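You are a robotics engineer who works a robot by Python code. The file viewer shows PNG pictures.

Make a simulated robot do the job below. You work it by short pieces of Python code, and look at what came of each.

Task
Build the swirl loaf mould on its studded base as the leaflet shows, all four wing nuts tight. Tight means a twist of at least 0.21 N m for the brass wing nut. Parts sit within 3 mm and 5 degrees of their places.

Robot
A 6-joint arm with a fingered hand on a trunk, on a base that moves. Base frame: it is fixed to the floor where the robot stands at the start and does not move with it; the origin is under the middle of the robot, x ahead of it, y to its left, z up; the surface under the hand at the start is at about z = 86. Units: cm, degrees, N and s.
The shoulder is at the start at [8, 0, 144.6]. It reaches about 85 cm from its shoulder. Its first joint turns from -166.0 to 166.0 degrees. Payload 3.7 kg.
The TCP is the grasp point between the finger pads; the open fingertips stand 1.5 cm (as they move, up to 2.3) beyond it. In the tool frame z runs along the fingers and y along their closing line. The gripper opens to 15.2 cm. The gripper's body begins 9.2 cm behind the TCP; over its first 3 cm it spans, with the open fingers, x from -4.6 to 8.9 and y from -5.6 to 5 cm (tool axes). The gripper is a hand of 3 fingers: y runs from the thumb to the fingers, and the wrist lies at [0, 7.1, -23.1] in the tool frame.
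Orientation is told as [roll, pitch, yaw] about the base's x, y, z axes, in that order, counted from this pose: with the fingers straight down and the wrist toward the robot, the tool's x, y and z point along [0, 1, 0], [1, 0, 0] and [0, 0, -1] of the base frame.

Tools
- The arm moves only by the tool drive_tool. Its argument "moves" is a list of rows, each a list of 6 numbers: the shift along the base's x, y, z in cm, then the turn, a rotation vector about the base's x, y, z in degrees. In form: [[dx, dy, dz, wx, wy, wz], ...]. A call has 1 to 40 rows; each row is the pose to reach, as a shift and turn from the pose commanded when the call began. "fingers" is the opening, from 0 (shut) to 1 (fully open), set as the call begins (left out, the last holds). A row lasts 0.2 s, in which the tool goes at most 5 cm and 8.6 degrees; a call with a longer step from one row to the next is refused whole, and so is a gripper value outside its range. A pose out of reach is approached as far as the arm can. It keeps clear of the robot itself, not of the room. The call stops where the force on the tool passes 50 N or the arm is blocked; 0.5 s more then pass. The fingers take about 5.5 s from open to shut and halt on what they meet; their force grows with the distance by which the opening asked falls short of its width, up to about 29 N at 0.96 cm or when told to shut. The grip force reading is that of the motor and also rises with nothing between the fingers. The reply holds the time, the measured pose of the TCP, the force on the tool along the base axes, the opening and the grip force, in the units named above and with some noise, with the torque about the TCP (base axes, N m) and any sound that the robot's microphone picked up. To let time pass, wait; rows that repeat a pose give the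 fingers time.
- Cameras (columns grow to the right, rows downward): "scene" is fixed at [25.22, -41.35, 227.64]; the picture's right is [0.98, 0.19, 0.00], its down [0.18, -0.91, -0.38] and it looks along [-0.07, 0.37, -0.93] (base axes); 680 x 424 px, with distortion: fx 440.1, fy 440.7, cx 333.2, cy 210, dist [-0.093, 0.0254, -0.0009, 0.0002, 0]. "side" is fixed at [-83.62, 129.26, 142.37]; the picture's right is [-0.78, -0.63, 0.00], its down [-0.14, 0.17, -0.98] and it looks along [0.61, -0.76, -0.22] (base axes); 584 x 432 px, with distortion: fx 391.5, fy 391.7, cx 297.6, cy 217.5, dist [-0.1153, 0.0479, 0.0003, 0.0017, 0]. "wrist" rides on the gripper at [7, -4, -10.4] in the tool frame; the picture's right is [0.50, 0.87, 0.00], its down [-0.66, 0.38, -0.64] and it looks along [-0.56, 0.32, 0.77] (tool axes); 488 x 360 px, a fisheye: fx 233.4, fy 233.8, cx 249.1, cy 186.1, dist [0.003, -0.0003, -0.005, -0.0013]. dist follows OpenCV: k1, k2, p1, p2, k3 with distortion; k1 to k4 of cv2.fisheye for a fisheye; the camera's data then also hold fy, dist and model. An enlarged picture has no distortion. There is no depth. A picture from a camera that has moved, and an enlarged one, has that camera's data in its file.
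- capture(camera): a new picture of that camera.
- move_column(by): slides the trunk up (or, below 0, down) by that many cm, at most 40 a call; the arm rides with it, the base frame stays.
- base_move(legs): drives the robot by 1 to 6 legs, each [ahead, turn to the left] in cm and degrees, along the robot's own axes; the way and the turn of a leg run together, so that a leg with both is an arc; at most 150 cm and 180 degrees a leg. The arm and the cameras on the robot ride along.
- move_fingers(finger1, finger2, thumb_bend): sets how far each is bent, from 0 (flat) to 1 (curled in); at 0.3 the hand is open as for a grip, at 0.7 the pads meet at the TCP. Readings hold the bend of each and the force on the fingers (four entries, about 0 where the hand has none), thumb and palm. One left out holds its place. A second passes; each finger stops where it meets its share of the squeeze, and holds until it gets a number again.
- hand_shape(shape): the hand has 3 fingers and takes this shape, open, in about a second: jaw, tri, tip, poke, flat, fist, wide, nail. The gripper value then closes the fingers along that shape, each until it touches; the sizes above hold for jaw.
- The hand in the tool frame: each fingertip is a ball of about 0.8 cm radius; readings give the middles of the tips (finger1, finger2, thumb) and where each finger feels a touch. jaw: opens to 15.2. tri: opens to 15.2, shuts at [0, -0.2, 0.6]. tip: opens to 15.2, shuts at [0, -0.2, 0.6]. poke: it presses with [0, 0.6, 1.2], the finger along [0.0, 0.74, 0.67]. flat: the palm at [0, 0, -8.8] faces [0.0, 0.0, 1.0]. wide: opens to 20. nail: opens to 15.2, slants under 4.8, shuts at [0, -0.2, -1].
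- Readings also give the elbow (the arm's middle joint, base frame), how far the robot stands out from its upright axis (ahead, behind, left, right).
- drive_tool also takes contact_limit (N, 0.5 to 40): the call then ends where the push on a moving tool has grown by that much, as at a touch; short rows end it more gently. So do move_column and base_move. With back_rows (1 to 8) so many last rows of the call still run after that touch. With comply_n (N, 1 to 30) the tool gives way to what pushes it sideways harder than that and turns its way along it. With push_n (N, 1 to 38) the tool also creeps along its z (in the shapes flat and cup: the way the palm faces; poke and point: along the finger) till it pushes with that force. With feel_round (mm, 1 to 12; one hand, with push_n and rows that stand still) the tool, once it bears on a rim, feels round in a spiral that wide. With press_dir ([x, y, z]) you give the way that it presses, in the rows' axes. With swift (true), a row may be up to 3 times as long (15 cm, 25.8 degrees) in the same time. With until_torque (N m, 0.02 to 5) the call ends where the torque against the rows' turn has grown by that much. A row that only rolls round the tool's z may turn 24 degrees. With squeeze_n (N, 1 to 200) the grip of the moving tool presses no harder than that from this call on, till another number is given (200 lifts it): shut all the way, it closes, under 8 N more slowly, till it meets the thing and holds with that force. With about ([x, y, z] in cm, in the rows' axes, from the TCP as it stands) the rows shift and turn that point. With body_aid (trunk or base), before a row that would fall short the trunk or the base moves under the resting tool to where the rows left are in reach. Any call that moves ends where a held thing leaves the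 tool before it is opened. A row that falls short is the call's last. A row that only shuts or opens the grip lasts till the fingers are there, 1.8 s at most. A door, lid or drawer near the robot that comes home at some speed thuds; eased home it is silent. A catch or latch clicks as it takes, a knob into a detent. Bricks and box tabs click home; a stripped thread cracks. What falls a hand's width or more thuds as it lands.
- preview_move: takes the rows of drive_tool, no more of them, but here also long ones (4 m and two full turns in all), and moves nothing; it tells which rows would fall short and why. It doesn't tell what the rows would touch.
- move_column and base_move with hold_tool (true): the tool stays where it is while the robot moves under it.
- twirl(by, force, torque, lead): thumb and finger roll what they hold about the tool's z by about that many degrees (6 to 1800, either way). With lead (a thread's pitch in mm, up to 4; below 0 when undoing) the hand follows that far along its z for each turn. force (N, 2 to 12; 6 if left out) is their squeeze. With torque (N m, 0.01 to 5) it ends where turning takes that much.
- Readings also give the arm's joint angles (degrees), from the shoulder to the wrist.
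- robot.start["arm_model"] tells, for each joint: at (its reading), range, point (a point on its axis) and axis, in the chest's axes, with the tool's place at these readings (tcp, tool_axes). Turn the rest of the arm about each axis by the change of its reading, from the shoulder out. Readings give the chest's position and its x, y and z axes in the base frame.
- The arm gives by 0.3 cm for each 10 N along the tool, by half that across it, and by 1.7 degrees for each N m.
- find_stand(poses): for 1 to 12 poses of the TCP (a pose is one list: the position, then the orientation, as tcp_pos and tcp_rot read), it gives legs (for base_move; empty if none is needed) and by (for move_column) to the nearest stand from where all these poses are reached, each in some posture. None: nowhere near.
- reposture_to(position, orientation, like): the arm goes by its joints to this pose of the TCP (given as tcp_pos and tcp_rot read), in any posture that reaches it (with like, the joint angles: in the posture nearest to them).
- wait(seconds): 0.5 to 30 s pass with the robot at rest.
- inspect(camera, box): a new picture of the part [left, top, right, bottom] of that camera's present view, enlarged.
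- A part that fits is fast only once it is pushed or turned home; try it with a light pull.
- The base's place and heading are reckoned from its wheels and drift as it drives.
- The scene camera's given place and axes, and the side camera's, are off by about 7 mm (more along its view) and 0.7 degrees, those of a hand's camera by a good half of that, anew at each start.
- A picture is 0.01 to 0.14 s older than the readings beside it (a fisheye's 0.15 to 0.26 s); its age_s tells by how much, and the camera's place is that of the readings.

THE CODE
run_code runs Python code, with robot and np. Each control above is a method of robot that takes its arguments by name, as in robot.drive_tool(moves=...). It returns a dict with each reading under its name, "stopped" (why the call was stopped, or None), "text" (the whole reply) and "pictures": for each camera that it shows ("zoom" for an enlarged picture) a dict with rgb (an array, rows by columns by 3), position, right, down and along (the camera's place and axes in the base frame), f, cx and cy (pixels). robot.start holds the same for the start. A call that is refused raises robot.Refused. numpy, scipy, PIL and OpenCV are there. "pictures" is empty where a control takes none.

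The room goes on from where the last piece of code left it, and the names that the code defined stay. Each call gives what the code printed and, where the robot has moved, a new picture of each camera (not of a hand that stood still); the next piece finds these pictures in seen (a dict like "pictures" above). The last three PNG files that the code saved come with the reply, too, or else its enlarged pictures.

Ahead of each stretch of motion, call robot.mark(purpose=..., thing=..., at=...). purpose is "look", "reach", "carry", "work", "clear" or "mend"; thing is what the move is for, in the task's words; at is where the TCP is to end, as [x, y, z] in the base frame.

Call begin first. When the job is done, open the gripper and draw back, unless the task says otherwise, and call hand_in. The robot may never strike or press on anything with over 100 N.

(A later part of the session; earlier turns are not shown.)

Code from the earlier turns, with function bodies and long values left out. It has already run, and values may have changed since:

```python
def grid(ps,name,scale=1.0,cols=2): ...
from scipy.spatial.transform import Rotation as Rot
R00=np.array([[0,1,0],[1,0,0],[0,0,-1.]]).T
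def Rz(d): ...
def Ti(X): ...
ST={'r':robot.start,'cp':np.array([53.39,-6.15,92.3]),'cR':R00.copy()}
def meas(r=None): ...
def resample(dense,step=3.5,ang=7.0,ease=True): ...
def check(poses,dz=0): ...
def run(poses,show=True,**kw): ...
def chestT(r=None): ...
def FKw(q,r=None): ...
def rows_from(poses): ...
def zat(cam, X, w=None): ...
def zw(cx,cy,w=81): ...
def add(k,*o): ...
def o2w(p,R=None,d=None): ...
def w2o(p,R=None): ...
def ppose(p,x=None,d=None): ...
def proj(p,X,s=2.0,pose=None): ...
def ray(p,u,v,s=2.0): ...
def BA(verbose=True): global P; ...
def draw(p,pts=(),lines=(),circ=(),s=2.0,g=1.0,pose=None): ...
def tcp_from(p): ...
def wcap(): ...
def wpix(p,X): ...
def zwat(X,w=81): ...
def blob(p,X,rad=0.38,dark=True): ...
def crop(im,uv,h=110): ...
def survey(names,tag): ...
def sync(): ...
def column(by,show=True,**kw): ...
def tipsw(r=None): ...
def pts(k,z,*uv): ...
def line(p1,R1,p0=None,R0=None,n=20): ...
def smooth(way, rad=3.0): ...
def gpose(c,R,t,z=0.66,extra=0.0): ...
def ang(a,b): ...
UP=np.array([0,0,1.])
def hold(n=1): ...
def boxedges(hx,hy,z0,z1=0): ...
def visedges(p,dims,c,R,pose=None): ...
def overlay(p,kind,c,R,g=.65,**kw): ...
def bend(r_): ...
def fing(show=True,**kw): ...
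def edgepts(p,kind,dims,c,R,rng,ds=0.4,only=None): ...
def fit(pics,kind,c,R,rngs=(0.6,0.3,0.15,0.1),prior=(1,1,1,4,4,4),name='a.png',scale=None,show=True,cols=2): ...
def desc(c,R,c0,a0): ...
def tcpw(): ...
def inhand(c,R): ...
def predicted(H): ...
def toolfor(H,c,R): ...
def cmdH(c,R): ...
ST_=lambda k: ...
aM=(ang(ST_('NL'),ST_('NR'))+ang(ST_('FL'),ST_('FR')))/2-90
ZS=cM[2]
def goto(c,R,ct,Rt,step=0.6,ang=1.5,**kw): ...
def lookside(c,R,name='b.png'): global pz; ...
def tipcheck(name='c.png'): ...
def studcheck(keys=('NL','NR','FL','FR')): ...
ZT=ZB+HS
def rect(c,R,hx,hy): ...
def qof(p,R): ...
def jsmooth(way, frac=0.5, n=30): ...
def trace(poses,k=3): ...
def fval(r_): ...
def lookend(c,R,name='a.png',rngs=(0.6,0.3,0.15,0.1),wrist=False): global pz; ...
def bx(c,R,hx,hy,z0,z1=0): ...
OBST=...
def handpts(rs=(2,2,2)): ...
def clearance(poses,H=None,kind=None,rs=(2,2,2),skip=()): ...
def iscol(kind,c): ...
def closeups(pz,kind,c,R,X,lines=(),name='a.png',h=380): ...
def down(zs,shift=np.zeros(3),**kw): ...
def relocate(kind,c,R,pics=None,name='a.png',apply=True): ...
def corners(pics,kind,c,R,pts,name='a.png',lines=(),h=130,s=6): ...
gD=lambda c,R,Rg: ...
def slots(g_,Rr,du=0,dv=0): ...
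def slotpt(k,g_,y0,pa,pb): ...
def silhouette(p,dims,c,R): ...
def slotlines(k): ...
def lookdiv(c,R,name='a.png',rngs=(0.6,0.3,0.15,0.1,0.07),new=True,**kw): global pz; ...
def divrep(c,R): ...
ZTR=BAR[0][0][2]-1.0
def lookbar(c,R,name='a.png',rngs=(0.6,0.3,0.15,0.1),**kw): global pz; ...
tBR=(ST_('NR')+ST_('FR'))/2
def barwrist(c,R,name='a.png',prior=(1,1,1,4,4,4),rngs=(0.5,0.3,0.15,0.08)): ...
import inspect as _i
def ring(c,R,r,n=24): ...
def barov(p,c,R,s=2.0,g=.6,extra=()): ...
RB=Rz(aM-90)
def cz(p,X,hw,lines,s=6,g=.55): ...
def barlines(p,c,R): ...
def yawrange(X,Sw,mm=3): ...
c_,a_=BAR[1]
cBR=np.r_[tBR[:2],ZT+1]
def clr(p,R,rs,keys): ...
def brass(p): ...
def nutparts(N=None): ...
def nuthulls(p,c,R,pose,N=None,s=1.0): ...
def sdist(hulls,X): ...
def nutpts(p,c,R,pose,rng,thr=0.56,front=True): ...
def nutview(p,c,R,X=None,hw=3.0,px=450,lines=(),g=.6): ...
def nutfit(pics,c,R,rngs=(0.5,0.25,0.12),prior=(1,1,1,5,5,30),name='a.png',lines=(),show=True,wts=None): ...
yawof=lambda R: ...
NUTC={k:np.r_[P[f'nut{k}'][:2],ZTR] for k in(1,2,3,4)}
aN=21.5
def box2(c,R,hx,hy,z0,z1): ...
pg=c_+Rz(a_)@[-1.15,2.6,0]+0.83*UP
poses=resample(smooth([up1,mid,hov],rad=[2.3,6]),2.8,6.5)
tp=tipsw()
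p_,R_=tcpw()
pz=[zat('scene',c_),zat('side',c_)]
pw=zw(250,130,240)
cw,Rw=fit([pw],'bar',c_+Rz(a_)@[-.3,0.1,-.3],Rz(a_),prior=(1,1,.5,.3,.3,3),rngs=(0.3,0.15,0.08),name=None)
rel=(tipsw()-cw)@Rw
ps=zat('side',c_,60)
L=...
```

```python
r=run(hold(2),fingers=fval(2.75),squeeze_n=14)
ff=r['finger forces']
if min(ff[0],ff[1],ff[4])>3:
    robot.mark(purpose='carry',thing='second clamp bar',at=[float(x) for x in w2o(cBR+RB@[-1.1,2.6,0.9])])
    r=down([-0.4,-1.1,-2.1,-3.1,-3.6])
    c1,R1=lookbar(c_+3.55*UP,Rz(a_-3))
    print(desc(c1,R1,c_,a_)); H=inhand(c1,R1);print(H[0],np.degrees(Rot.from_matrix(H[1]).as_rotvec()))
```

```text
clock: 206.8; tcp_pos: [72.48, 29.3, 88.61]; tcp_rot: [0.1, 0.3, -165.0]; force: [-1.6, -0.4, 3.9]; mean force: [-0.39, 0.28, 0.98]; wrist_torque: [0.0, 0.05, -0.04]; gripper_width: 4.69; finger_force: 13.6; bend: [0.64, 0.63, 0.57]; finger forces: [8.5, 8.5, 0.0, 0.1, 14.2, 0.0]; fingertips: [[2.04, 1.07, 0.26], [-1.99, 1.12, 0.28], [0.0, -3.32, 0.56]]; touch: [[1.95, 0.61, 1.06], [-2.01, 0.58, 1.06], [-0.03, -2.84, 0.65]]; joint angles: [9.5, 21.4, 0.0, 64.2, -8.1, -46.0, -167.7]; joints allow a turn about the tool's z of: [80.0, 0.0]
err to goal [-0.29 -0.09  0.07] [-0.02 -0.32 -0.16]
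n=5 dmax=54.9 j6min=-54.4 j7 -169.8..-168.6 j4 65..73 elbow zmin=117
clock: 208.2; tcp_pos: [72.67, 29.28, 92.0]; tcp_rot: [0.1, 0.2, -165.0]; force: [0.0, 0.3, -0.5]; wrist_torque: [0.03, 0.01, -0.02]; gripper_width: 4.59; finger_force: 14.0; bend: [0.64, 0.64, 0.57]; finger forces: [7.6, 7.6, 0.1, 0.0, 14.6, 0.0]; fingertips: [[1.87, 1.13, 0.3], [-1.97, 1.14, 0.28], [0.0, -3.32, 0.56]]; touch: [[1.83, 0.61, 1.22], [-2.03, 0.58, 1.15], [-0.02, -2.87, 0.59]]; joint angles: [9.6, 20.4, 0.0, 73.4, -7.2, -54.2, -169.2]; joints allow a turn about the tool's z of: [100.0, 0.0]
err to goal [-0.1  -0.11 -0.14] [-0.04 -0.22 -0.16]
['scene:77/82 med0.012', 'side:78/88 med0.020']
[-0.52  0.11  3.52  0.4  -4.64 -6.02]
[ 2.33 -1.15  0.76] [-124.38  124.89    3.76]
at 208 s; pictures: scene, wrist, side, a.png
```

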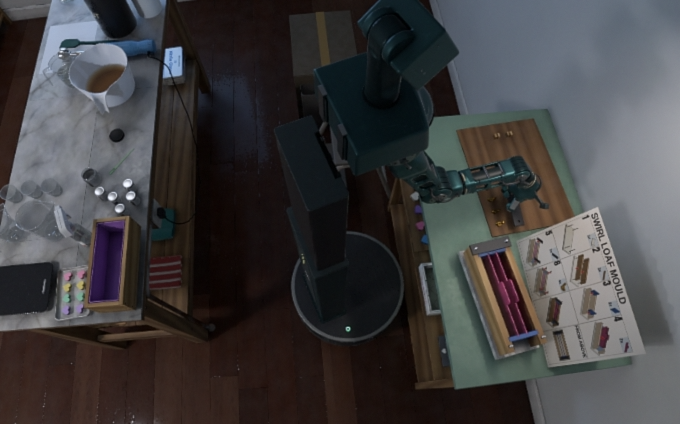

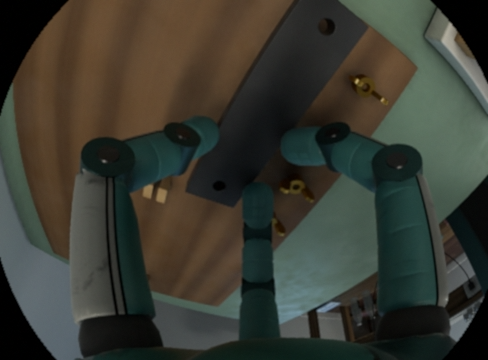

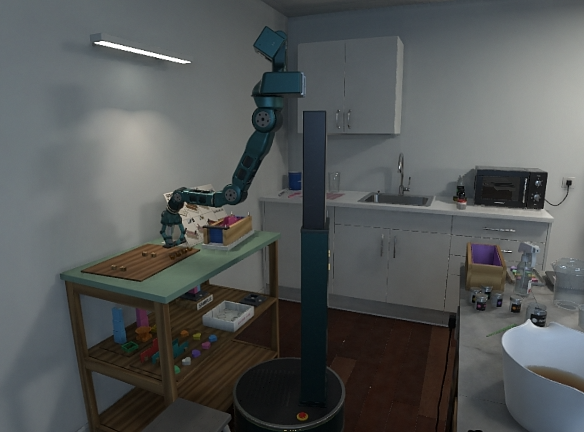

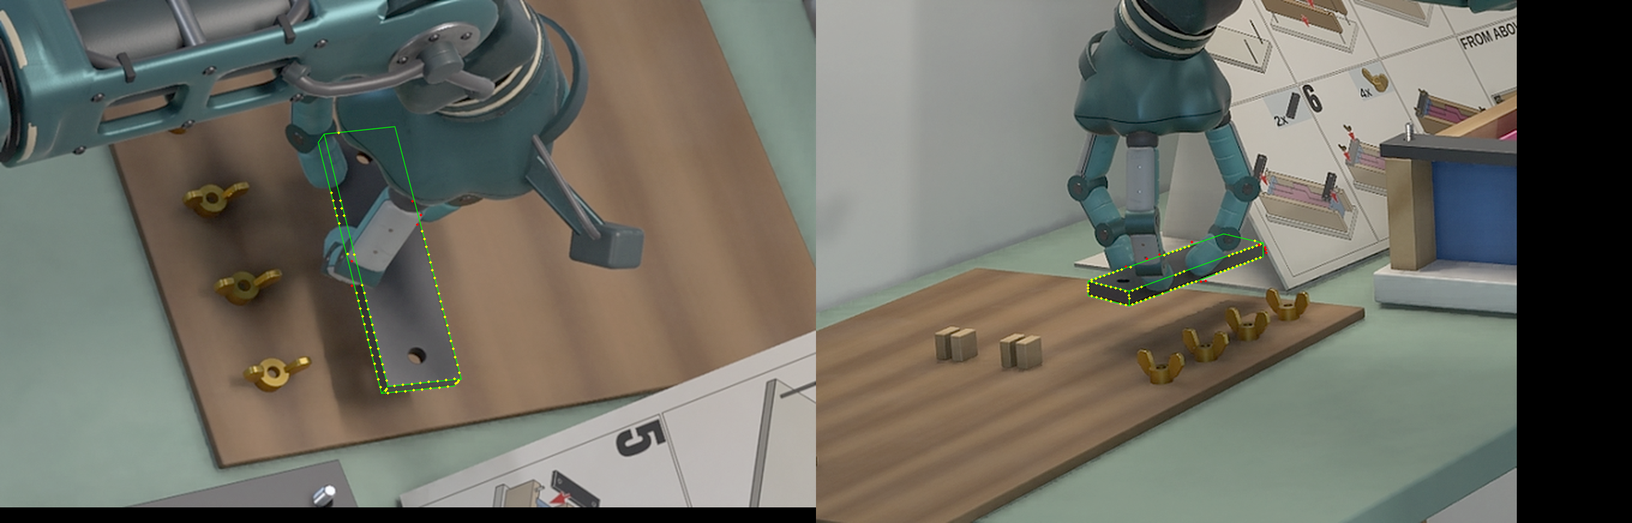

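```python
Hc=cmdH(c1,R1)
ch=np.r_[tBR[:2],ZS+1+0.8]
g=toolfor(Hc,ch,RB);gf=toolfor(Hc,cBR-0.3*UP,RB)
print(check([g]),check([gf]),check([gf],dz=-4))
m1=toolfor(Hc,np.r_[(c1+Rz(aM)@[-5,-5,0])[:2],103.0],Rz(a_-22))
m2=toolfor(Hc,ch+Rz(aM)@[0,5,0]+2.8*UP,Rz(aM-90+6))
poses=resample(smooth([m1,m2,g],rad=[6,4]),2.8,6)
print(check(poses));clearance(poses,Hc,'bar',rs=(2.2,2.2,3.3),skip=('bar2',))
print(np.array([p for p,R in poses]));studcheck(('NR','FR','NL','FL'))
```

```text
n=1 dmax=58.6 j6min=-66.4 j7 -134.1..-134.1 j4 44..44 elbow zmin=127
n=1 dmax=60.0 j6min=-57.5 j7 -129.2..-129.2 j4 32..32 elbow zmin=129
n=1 dmax=58.4 j6min=-68.0 j7 -134.9..-134.9 j4 46..46 elbow zmin=123
True True True
n=22 dmax=58.6 j6min=-87.9 j7 -168.8..-134.1 j4 44..100 elbow zmin=117
True
clearance {'leaflet': (3.33, 1), 'table': (4.26, 0), 'nut2': (3.92, 0), 'nut3': (3.46, 0), 'nut4': (3.05, 0), 'rack0-1': (4.61, 0), 'hub3': (4.73, 0), 'hub4': (4.32, 0), 'bar1': (2.58, 4), 'sF': (2.95, 21), 'FL': (2.68, 5), 'pFt': (3.01, 11), 'pNt': (3.03, 12), 'NR': (1.43, 20), 'FR': (1.34, 20), 'sN': (2.96, 21), 'endR': (2.95, 21), 'pF': (3.14, 21), 'pN': (3.14, 21)}
[[ 72.63  28.9   93.07]
 [ 72.36  27.97  94.82]
 [ 72.    26.73  97.16]
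 [ 71.65  25.45  99.47]
 [ 71.43  23.78 101.52]
 [ 71.43  21.59 103.02]
 [ 71.65  19.06 103.8 ]
 [ 72.03  16.43 103.96]
 [ 72.46  13.8  103.98]
 [ 72.88  11.17 103.99]
 [ 73.3    8.53 104.  ]
 [ 73.72   5.9  104.02]
 [ 74.14   3.27 104.03]
 [ 74.56   0.64 104.04]
 [ 74.99  -1.99 104.06]
 [ 75.41  -4.63 104.07]
 [ 75.83  -7.26 104.08]
 [ 76.3   -9.88 104.  ]
 [ 76.98 -12.4  103.49]
 [ 77.9  -14.66 102.44]
 [ 78.5  -15.94 101.68]
 [ 78.8  -16.58 101.31]]
NR [-0.03  0.01 -0.01]; FR [-0.06  0.04 -0.  ]; NL [-0.03  0.06 -0.01]; FL [0.02 0.03 0.01];
at 208 s; pictures: 544_zoom.png, 545_zoom.png, 546_zoom.png
```

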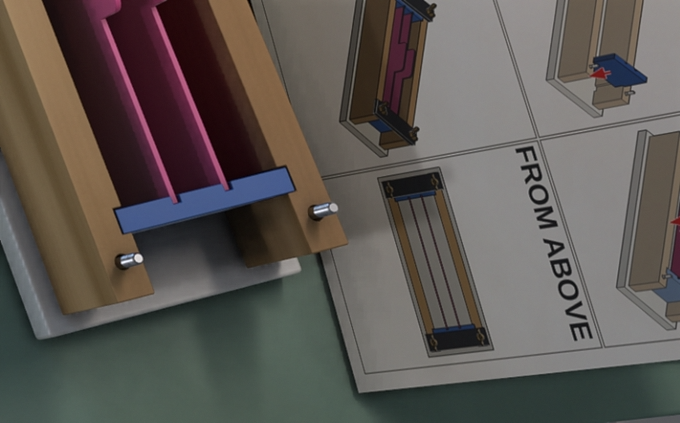

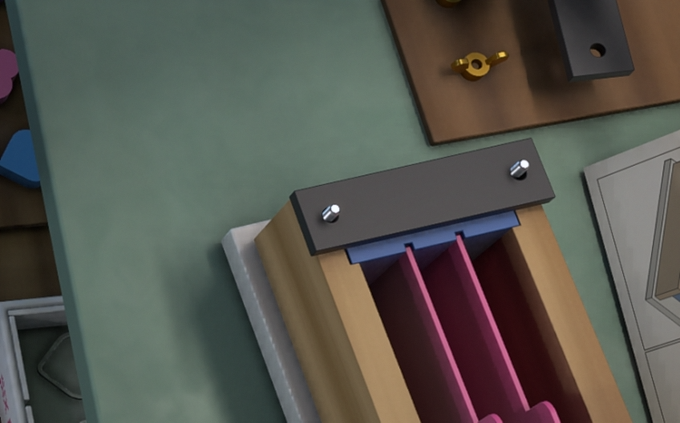

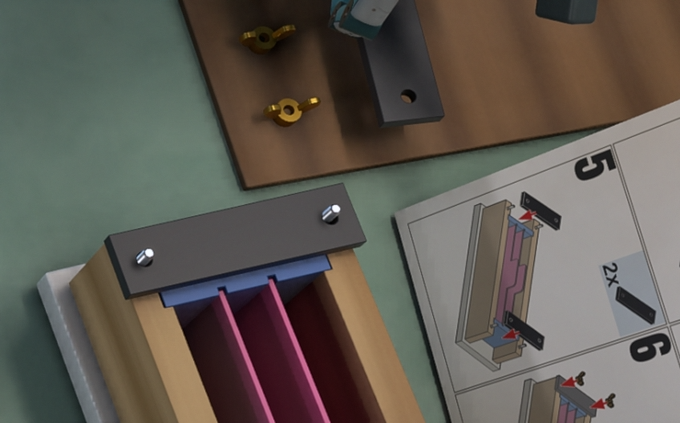

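```python
poses=resample(smooth([m1,(g[0]+3.5*UP,g[1])],rad=6),2.8,6)
assert check(poses);clearance(poses,Hc,'bar',rs=(2.2,2.2,3.3),skip=('bar2',))
r=run(poses)
assert not r['stopped']
r=column(-3.5)
c2,R2=predicted(H)
c2,R2=lookbar(c2,R2,rngs=(0.4,0.3,0.2,0.1,0.08))
print(desc(c2,R2,ch,aM-90)); H2=inhand(c2,R2);print(H2[0],np.degrees(Rot.from_matrix(H2[1]).as_rotvec()))
ex=[]
for k in('NR','FR'): ex+=ring(ST_(k),np.eye(3),0.3)+[(ST_(k),ST_(k)-2*UP)]
grid([cz(p,c2+R2@[0,sg*5.19,-0.7],40,barlines(p,c2,R2)+ex) for p in pz for sg in(-1,1)],'b.png',1,2)
```

```text
n=21 dmax=57.4 j6min=-87.8 j7 -168.8..-137.6 j4 52..99 elbow zmin=117
clearance {'leaflet': (3.35, 1), 'table': (4.3, 0), 'nut2': (3.94, 0), 'nut3': (3.48, 0), 'nut4': (3.07, 0), 'rack0-1': (4.65, 0), 'hub3': (4.75, 0), 'hub4': (4.34, 0), 'sF': (3.59, 3), 'bar1': (2.71, 4), 'FL': (2.87, 5), 'pFt': (3.33, 11), 'pNt': (3.39, 12), 'NR': (4.24, 18), 'FR': (4.29, 18)}
clock: 212.9; tcp_pos: [78.7, -16.71, 104.72]; tcp_rot: [0.4, -4.4, 114.0]; force: [0.3, 0.8, 0.2]; wrist_torque: [0.0, -0.02, 0.0]; gripper_width: 4.54; finger_force: 14.0; bend: [0.64, 0.64, 0.57]; finger forces: [8.5, 7.1, 0.0, 0.1, 15.2, 0.0]; fingertips: [[1.87, 1.13, 0.3], [-1.97, 1.14, 0.28], [0.0, -3.32, 0.56]]; touch: [[1.93, 0.68, 1.23], [-1.92, 0.63, 1.2], [-0.01, -2.85, 0.59]]; joint angles: [58.1, 47.9, 0.0, 51.9, -23.9, -73.2, -137.5]; joints allow a turn about the tool's z of: [30.0, -30.0]
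err to goal [-0.1  -0.13 -0.09] [-0.09 -0.31 -0.15]
clock: 213.9; tcp_pos: [78.59, -16.64, 101.33]; tcp_rot: [0.4, -4.4, 114.0]; force: [0.4, 0.3, -1.4]; wrist_torque: [0.04, 0.0, 0.03]; gripper_width: 4.5; finger_force: 14.0; bend: [0.64, 0.63, 0.57]; finger forces: [8.3, 7.2, 0.1, 0.0, 15.0, 0.0]; fingertips: [[1.87, 1.13, 0.3], [-1.91, 1.12, 0.38], [0.0, -3.32, 0.56]]; touch: [[1.9, 0.54, 1.18], [-2.01, 0.58, 1.26], [0.07, -2.77, 0.58]]; joint angles: [57.9, 47.8, 0.0, 52.2, -23.9, -73.4, -137.5]
['scene:62/62 med0.013', 'side:96/103 med0.019']
[-0.04 -0.29  0.08 -0.13 -0.79  0.2 ]
[ 2.6  -0.9   0.89] [-124.15  124.67    5.13]
at 214 s; pictures: scene, wrist, side, a.png, b.png
```

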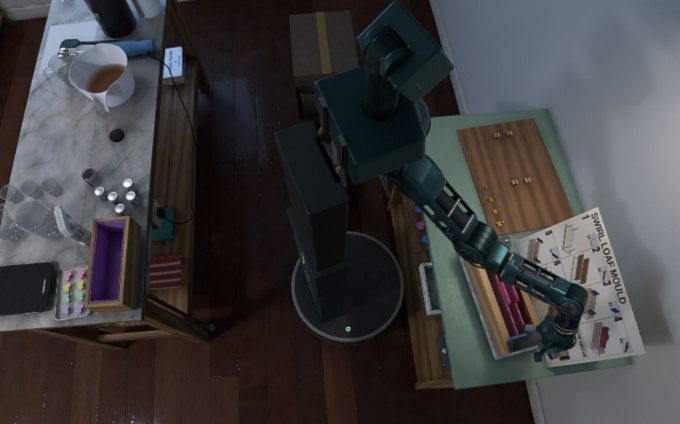

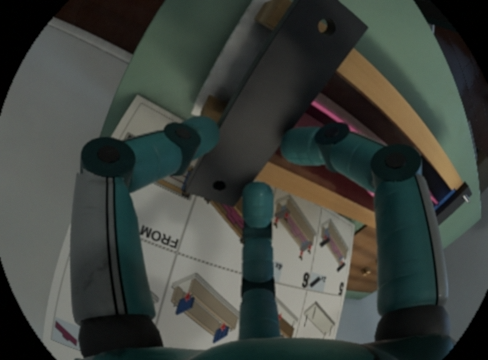

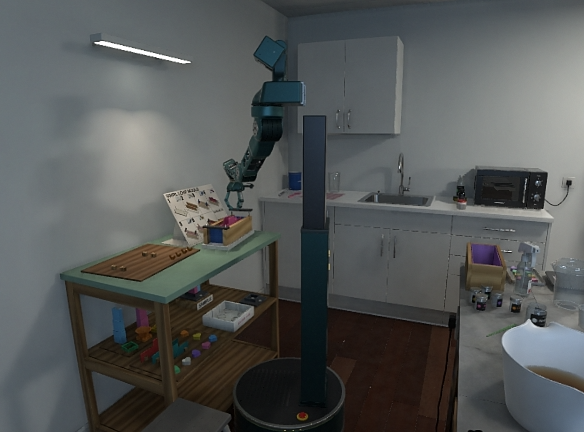

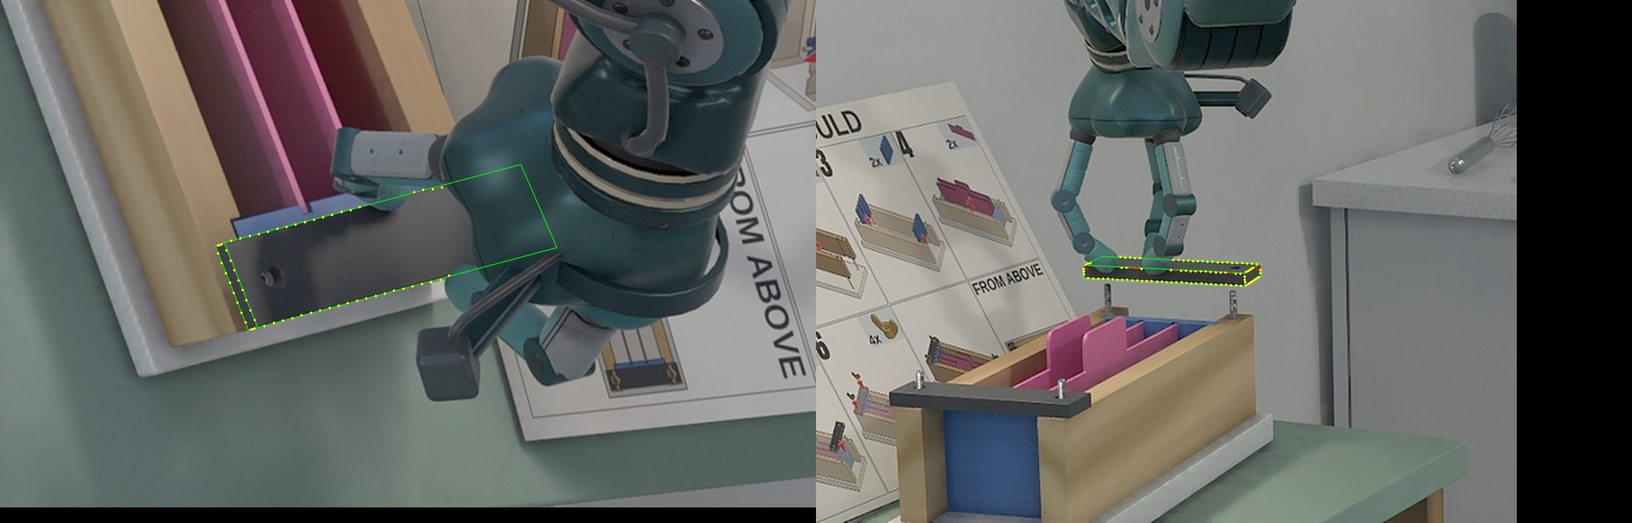

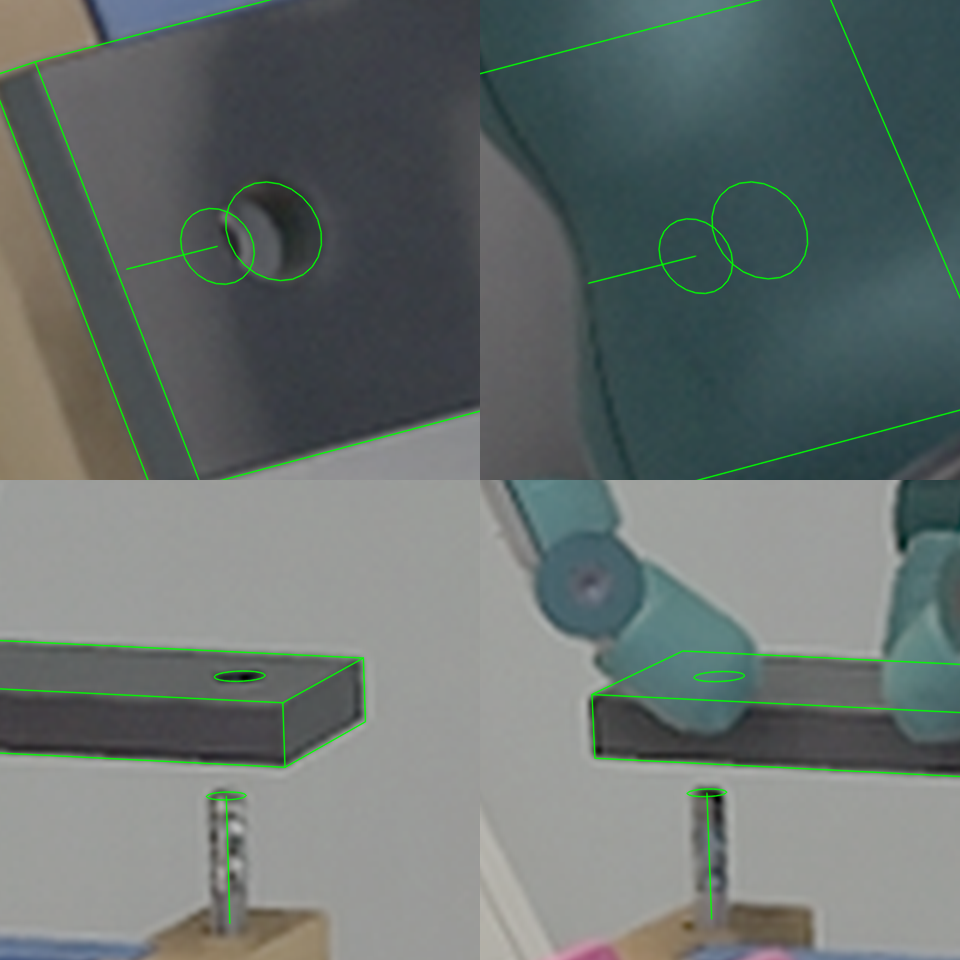

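```python
ch2=np.r_[tBR[:2],ZS+1+0.3]+RB@[-0.02,-0.03,0]
r=goto(c2,R2,ch2,RB,step=0.3,ang=1.2)
c2,R2=lookbar(ch2,RB,rngs=(0.25,0.15,0.1,0.08))
e=desc(c2,R2,ch2,aM-90);print(e)
if abs(e[:2]).max()<0.12 and abs(e[5])<0.8:
    z0=meas()[0][2];Hc=cmdH(c2,R2)
    poses=[toolfor(Hc,ch2-z*UP,RB) for z in(0.1,0.25,0.45,0.7,1.0,1.4,1.8,2.15,2.4,2.55)]
    assert check(poses)
    r=run(poses,contact_limit=3.0)
    c3,R3=lookbar(ch2-UP*(z0-meas()[0][2]),RB,rngs=(0.25,0.15,0.1,0.08))
    print(desc(c3,R3,cBR,aM-90))
```

```text
n=3 dmax=58.0 j6min=-72.8 j7 -137.1..-136.4 j4 48..50 elbow zmin=124
clock: 215.1; tcp_pos: [78.85, -16.6, 100.68]; tcp_rot: [0.3, -5.0, 114.1]; force: [-0.9, 0.8, -0.3]; wrist_torque: [0.03, -0.03, -0.04]; gripper_width: 4.55; finger_force: 14.2; bend: [0.64, 0.64, 0.57]; finger forces: [8.6, 7.2, 0.0, 0.0, 15.3, 0.0]; fingertips: [[1.87, 1.13, 0.3], [-2.03, 1.1, 0.27], [0.0, -3.32, 0.56]]; touch: [[1.95, 0.61, 1.23], [-1.98, 0.58, 1.13], [-0.03, -2.87, 0.65]]; joint angles: [58.0, 48.6, 0.0, 49.3, -23.7, -71.8, -136.8]; joints allow a turn about the tool's z of: [20.0, -30.0]
err to goal [-0.21 -0.09 -0.07] [-0.27 -0.36  0.14]
['scene:60/60 med0.013', 'side:97/104 med0.024']
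[ 0.01 -0.01 -0.01  0.14  0.03  0.13]
n=10 dmax=58.9 j6min=-71.7 j7 -136.2..-133.6 j4 42..48 elbow zmin=125
clock: 217.9; tcp_pos: [79.01, -16.62, 98.42]; tcp_rot: [0.7, -5.5, 113.6]; force: [1.0, 0.6, 1.0]; wrist_torque: [0.05, 0.01, -0.01]; gripper_width: 4.53; finger_force: 14.1; bend: [0.64, 0.64, 0.57]; finger forces: [8.4, 7.3, 0.0, 0.1, 15.3, 0.0]; fingertips: [[1.87, 1.13, 0.3], [-1.83, 1.07, 0.28], [0.0, -3.32, 0.56]]; touch: [[1.96, 0.57, 1.24], [-1.99, 0.54, 1.08], [0.05, -2.8, 0.66]]; joint angles: [58.0, 50.0, 0.0, 41.4, -24.7, -66.4, -133.8]; joints allow a turn about the tool's z of: [20.0, -30.0]; stopped in row 10: the force on the tool changed by as much as was asked; the commanded pose now lies on the row's line, as far along as the tool got
err to goal [-0.05 -0.12  0.22] [ 0.11  0.09 -0.2 ]
['scene:59/60 med0.008', 'side:75/80 med0.020']
[ 0.07  0.01  0.04  0.01 -0.15 -0.09]
at 218 s; pictures: scene, wrist, side, a.png
```

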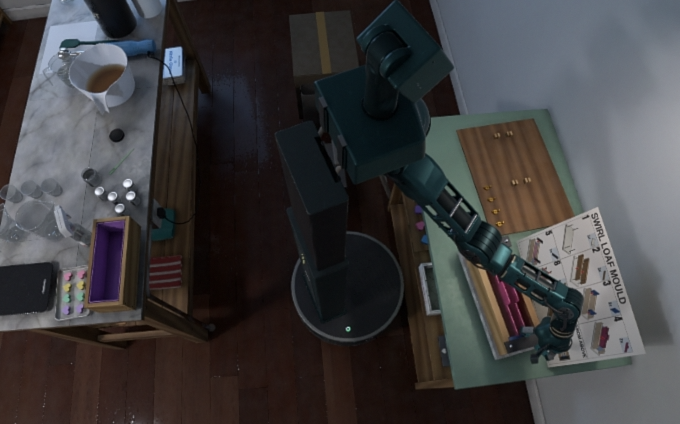

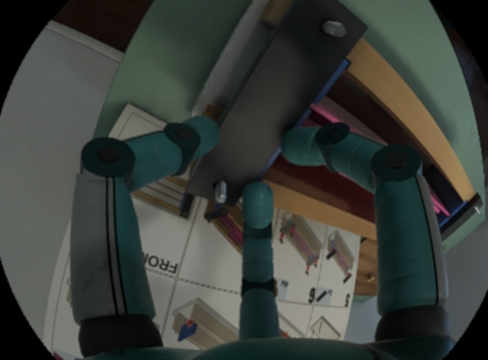

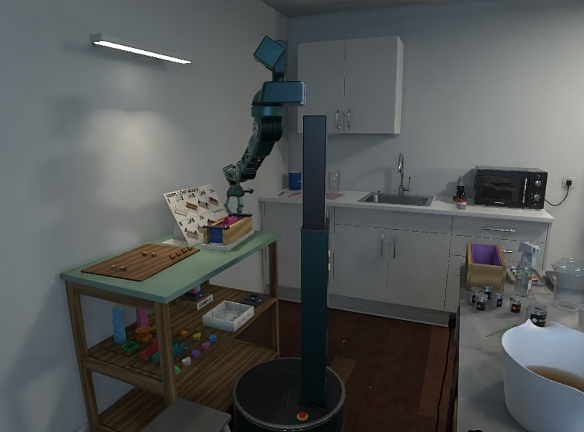

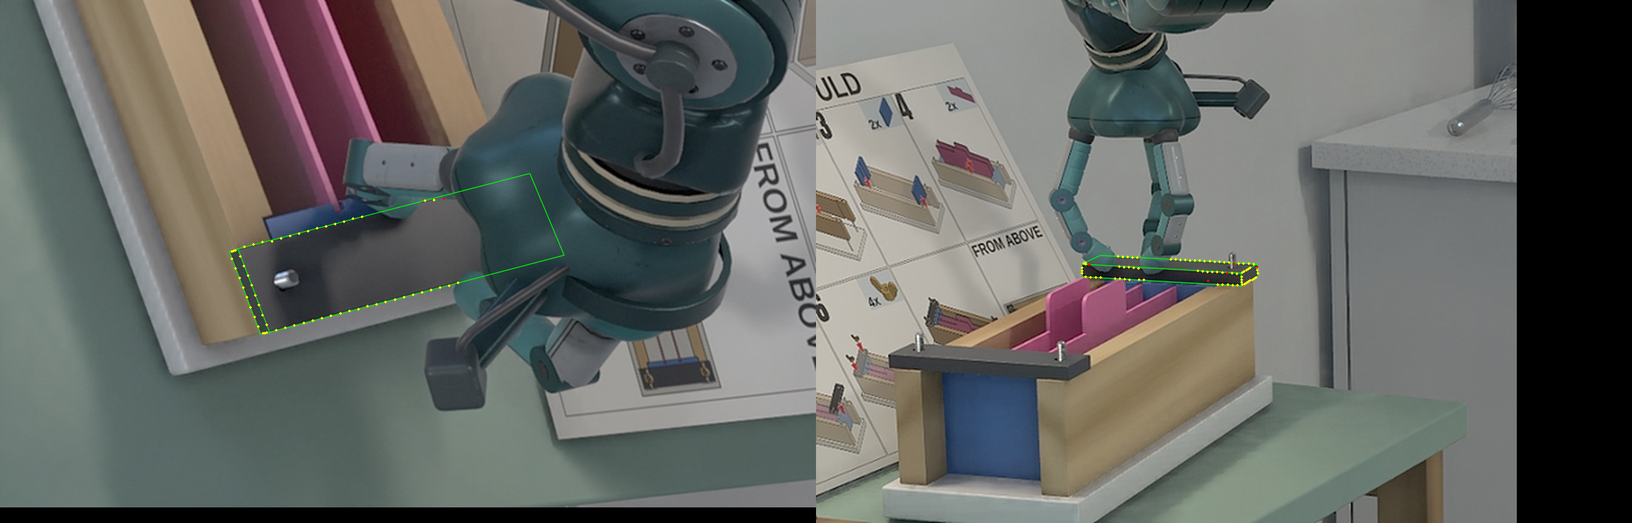

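```python
OBST['bar2']=box2(cBR,RB,1.7,6.55,ZT,ZT+1)
RN=Rz(aN+90)@R00
def nutgrip(k): return NUTC[k]+RN@[0,0.25,0]+1.80*UP
pg=nutgrip(4);hov=w2o(pg+2.2*UP,RN)
up1=(ST['cp']+5.0*UP,ST['cR'])
mid=w2o(np.r_[pg[:2],103.6]+[0,-0.5,0],RN)
poses=resample(smooth([up1,mid,hov],rad=[2.5,5]),3.2,6.5)
assert check(poses);clearance(poses,rs=(4.0,4.0,4.0))
robot.mark(purpose='clear',thing='second clamp bar',at=[float(x) for x in up1[0]])
r=run(hold(1),fingers=fval(4.0))
print(np.array([p for p,R in poses]))
```

```text
n=19 dmax=58.5 j6min=-113.0 j7 -137.8..-91.6 j4 45..95 elbow zmin=114
clearance {'sN': (3.48, 0), 'sF': (1.88, 0), 'NR': (3.73, 0), 'FR': (1.68, 0), 'endR': (1.98, 0), 'pF': (2.83, 0), 'bar2': (1.08, 0), 'pN': (2.13, 0), 'pFt': (3.02, 5), 'pNt': (3.54, 4), 'FL': (3.52, 10), 'bar1': (2.54, 16), 'nut3': (2.44, 18), 'nut4': (2.33, 18), 'table': (2.46, 18), 'hub3': (3.24, 18), 'hub4': (3.05, 18)}
clock: 219.3; tcp_pos: [79.01, -16.63, 98.35]; tcp_rot: [0.7, -5.5, 113.6]; force: [0.0, 1.1, -0.5]; mean force: [0.19, -0.23, 0.62]; wrist_torque: [-0.01, -0.01, 0.02]; gripper_width: 6.35; finger_force: 0.1; bend: [0.54, 0.54, 0.53]; finger forces: [0.0, 0.0, 0.0, 0.0, 0.0, 0.0]; fingertips: [[3.42, 1.94, 0.61], [-3.29, 1.99, 0.64], [-0.03, -4.12, 0.59]]; joint angles: [58.0, 49.9, 0.0, 41.4, -24.7, -66.4, -133.8]; joints allow a turn about the tool's z of: [20.0, -30.0]
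err to goal [ 0.   -0.01 -0.07] [0. 0. 0.]
[[ 79.01 -16.62  99.69]
 [ 78.97 -16.45 102.07]
 [ 78.37 -13.9  103.43]
 [ 77.65 -10.8  103.45]
 [ 76.92  -7.7  103.46]
 [ 76.19  -4.59 103.48]
 [ 75.47  -1.49 103.49]
 [ 74.74   1.61 103.51]
 [ 74.02   4.71 103.52]
 [ 73.29   7.82 103.54]
 [ 72.56  10.92 103.55]
 [ 71.84  14.02 103.56]
 [ 71.11  17.13 103.56]
 [ 70.44  20.04 102.63]
 [ 70.1   21.58  99.95]
 [ 70.08  21.82  96.78]
 [ 70.08  21.94  93.59]
 [ 70.08  22.02  91.68]
 [ 70.08  22.06  90.73]]
at 219 s; pictures: scene, wrist, side
```

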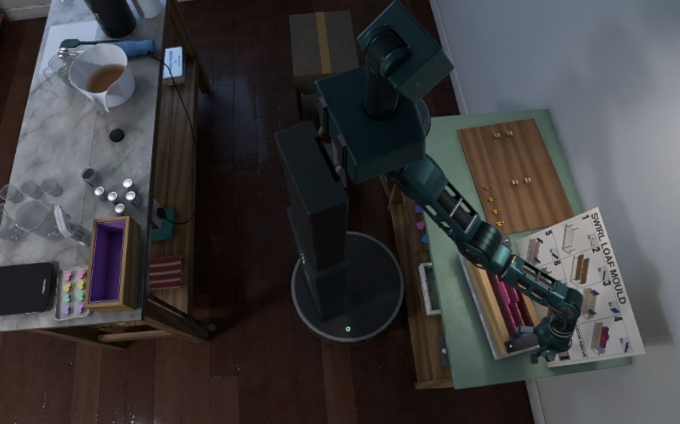

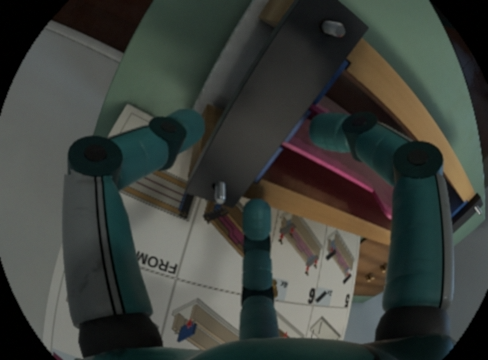

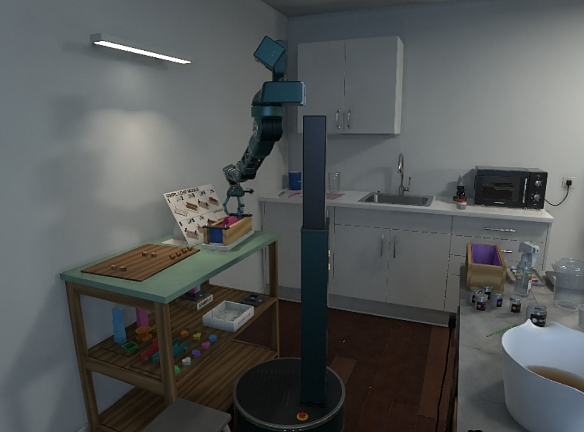

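```python
pz=[zat('scene',NUTC[3]),zat('side',NUTC[3])]
for k in NUTC:
    c,R=nutfit(pz,NUTC[k],Rz(aN),prior=(1,1,1,.5,.5,30),name=None);print(k,c,c-NUTC[k],yawof(R));NUTC[k]=np.r_[c[:2],ZTR]
robot.mark(purpose='reach',thing='first wing nut',at=[float(x) for x in w2o(pg)])
r=run(poses)
wn=zwat(NUTC[4]+UP,100)
cw,Rw=nutfit([wn],NUTC[4],Rz(aN),prior=(1,1,1,.5,.5,30))
p_,R_=o2w(*tcp_from(wn));print('nut in tool',R_.T@(cw-p_),yawof(Rw),cw-NUTC[4])
tp=tipsw()
grid([crop(draw(p,circ=[(x,.8) for x in tp],g=.7,s=3),proj(p,NUTC[4]+2*UP,3),330) for p in (zat('side',NUTC[4]),zat('scene',NUTC[4]))],'b.png',1)
```

```text
['scene:121 med0.015', 'side:118 med0.016']
1 [65.39 35.47 86.77] [0.04 0.03 0.04] 21.743970883870276
['scene:121 med0.019', 'side:115 med0.015']
2 [67.08 31.11 86.77] [0.02 0.   0.04] 21.379286601467335
['scene:125 med0.026', 'side:115 med0.016']
3 [68.86 26.68 86.76] [ 0.08 -0.05  0.04] 21.57514819497975
['scene:124 med0.019', 'side:107 med0.018']
4 [70.47 22.37 86.74] [-0.01  0.    0.01] 21.036448352657573
clock: 223.6; tcp_pos: [69.91, 22.22, 90.61]; tcp_rot: [0.2, 0.1, 111.5]; force: [-0.3, 0.4, -0.1]; wrist_torque: [0.0, 0.01, -0.01]; gripper_width: 6.3; finger_force: 0.1; bend: [0.53, 0.54, 0.53]; finger forces: [0.0, 0.1, 0.0, 0.1, 0.0, 0.0]; fingertips: [[3.52, 1.99, 0.74], [-3.29, 1.99, 0.64], [-0.03, -4.12, 0.59]]; joint angles: [8.9, 24.3, 0.0, 71.5, -40.3, -96.4, -91.8]; joints allow a turn about the tool's z of: [40.0, -70.0]
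err to goal [-0.17  0.16 -0.12] [-0.17  0.15  0.35]
['wrist:279 med0.008']
nut in tool [-0.03 -0.5   3.63] 21.208288114077035 [-0.06 -0.15  0.34]
at 224 s; pictures: scene, wrist, side, a.png, b.png
```

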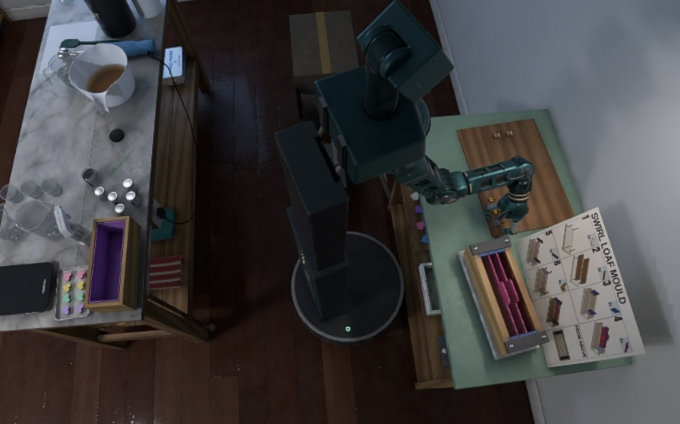

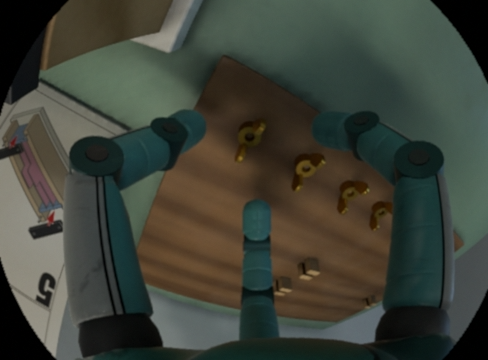

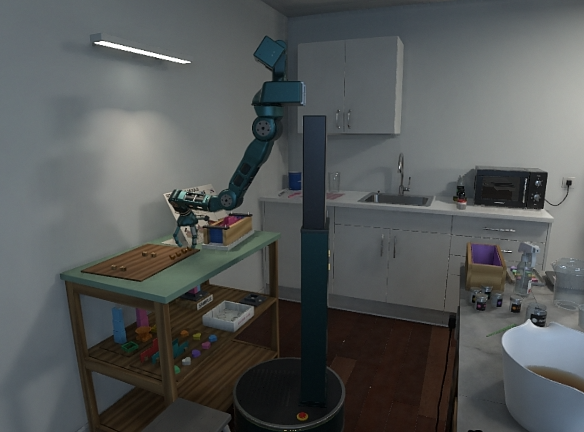

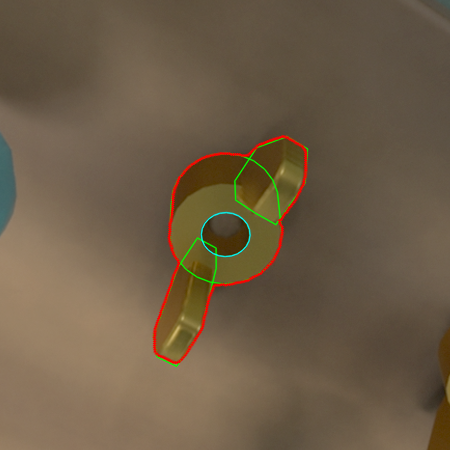

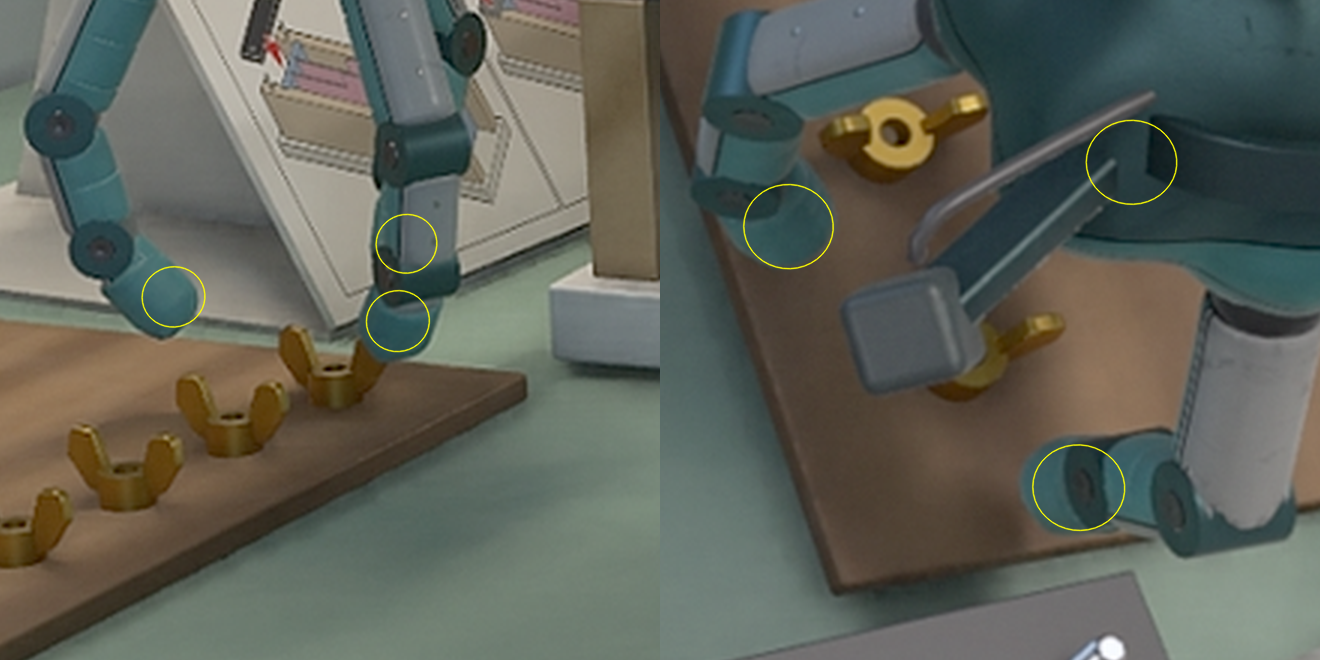

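```python
def nut_in_tool(k):
    wn=zwat(NUTC[k]+UP,100)
    cw,Rw=nutfit([wn],NUTC[k],Rz(aN),prior=(1,1,1,.5,.5,30))
    o=ppose(wn)[0];cw=o+(cw-o)*(ZTR-o[2])/(cw[2]-o[2])
    p_,R_=o2w(*tcp_from(wn));q=R_.T@(cw-p_);print('nut in tool',q,yawof(Rw));return q
sh=ST['cR']@[-0.2,-0.15,0]
r=down([0.3,0.7,1.1,1.5,1.85,2.1],shift=sh,fingers=fval(2.6),contact_limit=2.5)
q=nut_in_tool(4)
tp=tipsw()
grid([crop(draw(p,circ=[(x,.8) for x in tp],lines=sum([ring(np.r_[x[:2],ZTR],np.eye(3),.4) for x in tp],[]),g=.7,s=3),proj(p,NUTC[4]+1*UP,3),330) for p in (zat('side',NUTC[4]),zat('scene',NUTC[4]))],'b.png',1)
```

```text
n=6 dmax=54.6 j6min=-95.8 j7 -91.2..-88.5 j4 66..70 elbow zmin=115
clock: 225.1; tcp_pos: [70.1, 22.05, 88.62]; tcp_rot: [0.2, 0.1, 111.5]; force: [0.2, -0.4, -0.2]; wrist_torque: [-0.02, -0.04, 0.02]; gripper_width: 3.63; finger_force: 0.0; bend: [0.61, 0.61, 0.6]; finger forces: [0.1, 0.0, 0.1, 0.0, 0.0, 0.0]; fingertips: [[2.23, 1.28, 0.61], [-2.32, 1.27, 0.6], [-0.02, -2.57, 0.56]]; joint angles: [9.2, 24.9, 0.0, 66.1, -40.1, -92.6, -88.8]; joints allow a turn about the tool's z of: [270.0, -70.0]
err to goal [-0.22  0.06 -0.01] [-0.17  0.15  0.35]
['wrist:224 med0.012']
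nut in tool [ 0.11 -0.24  1.93] 21.709592835730707
at 225 s; pictures: scene, wrist, side, a.png, b.png
```

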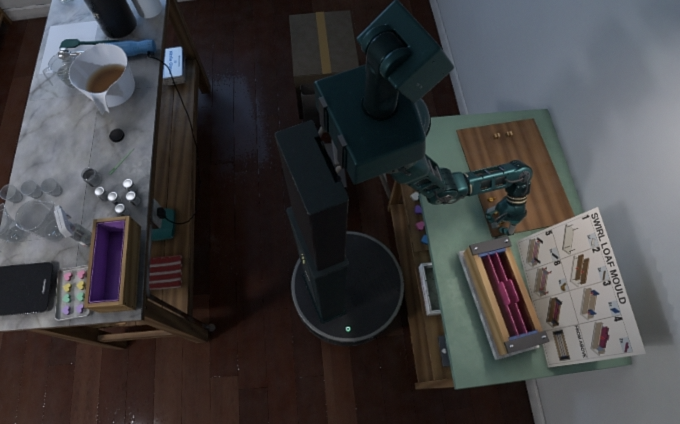

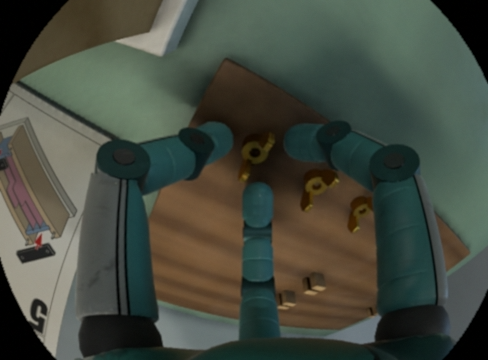

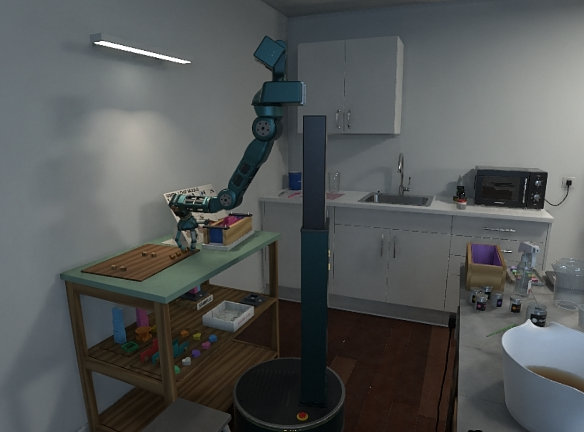

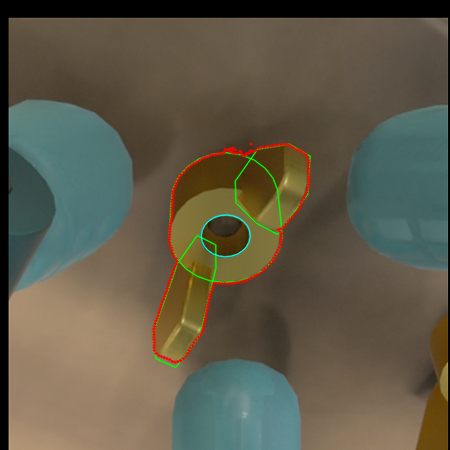

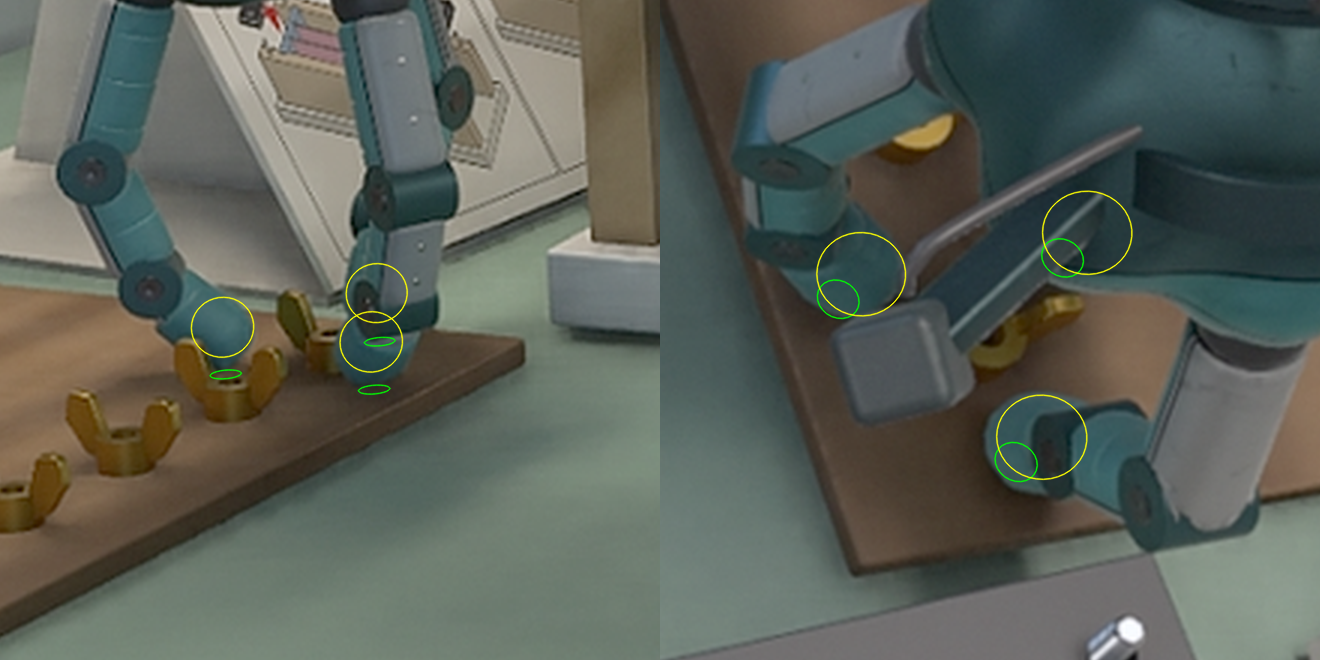

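```python
poses=[(ST['cp']-0.08*UP,ST['cR'])]*4
r=run(poses,fingers=fval(1.15),squeeze_n=8)
def looknut(c,R,cams=('wrist','side','scene'),**kw):
    global pz
    pz=[zwat(c+UP,100) if k=='wrist' else zat(k,c) for k in cams]
    return nutfit(pz,c,R,**kw)
cw,Rw=looknut(NUTC[4],Rz(aN),cams=('wrist',),prior=(1,1,1,5,5,30));print(desc(cw,Rw,NUTC[4],aN))
grid([nutview(zat(k,cw),NUTC[4],Rz(aN),hw=4,px=600) for k in('side','scene')],'b.png',1)
```

```text
clock: 226.7; tcp_pos: [70.16, 22.05, 88.47]; tcp_rot: [0.2, 0.2, 111.5]; force: [0.3, -1.2, 0.7]; mean force: [0.43, -1.11, 0.44]; wrist_torque: [-0.01, -0.01, 0.01]; gripper_width: 1.5; finger_force: 6.1; bend: [0.69, 0.69, 0.66]; finger forces: [2.9, 2.0, 0.0, 0.1, 5.4, 0.0]; fingertips: [[1.07, 0.51, 0.53], [-1.11, 0.59, 0.43], [0.02, -1.52, 0.53]]; touch: [[0.78, 0.1, 0.56], [-0.97, 0.01, 0.55], [0.01, -1.0, 0.85]]; joint angles: [9.2, 25.0, 0.0, 65.9, -40.2, -92.4, -88.7]; joints allow a turn about the tool's z of: [270.0, -70.0]
err to goal [-0.16  0.06 -0.08] [-0.26  0.11  0.35]
['wrist:226 med0.017']
[-1.64 -1.15  2.83  2.18 42.99 13.9 ]
at 227 s; pictures: scene, wrist, side, a.png, b.png
```

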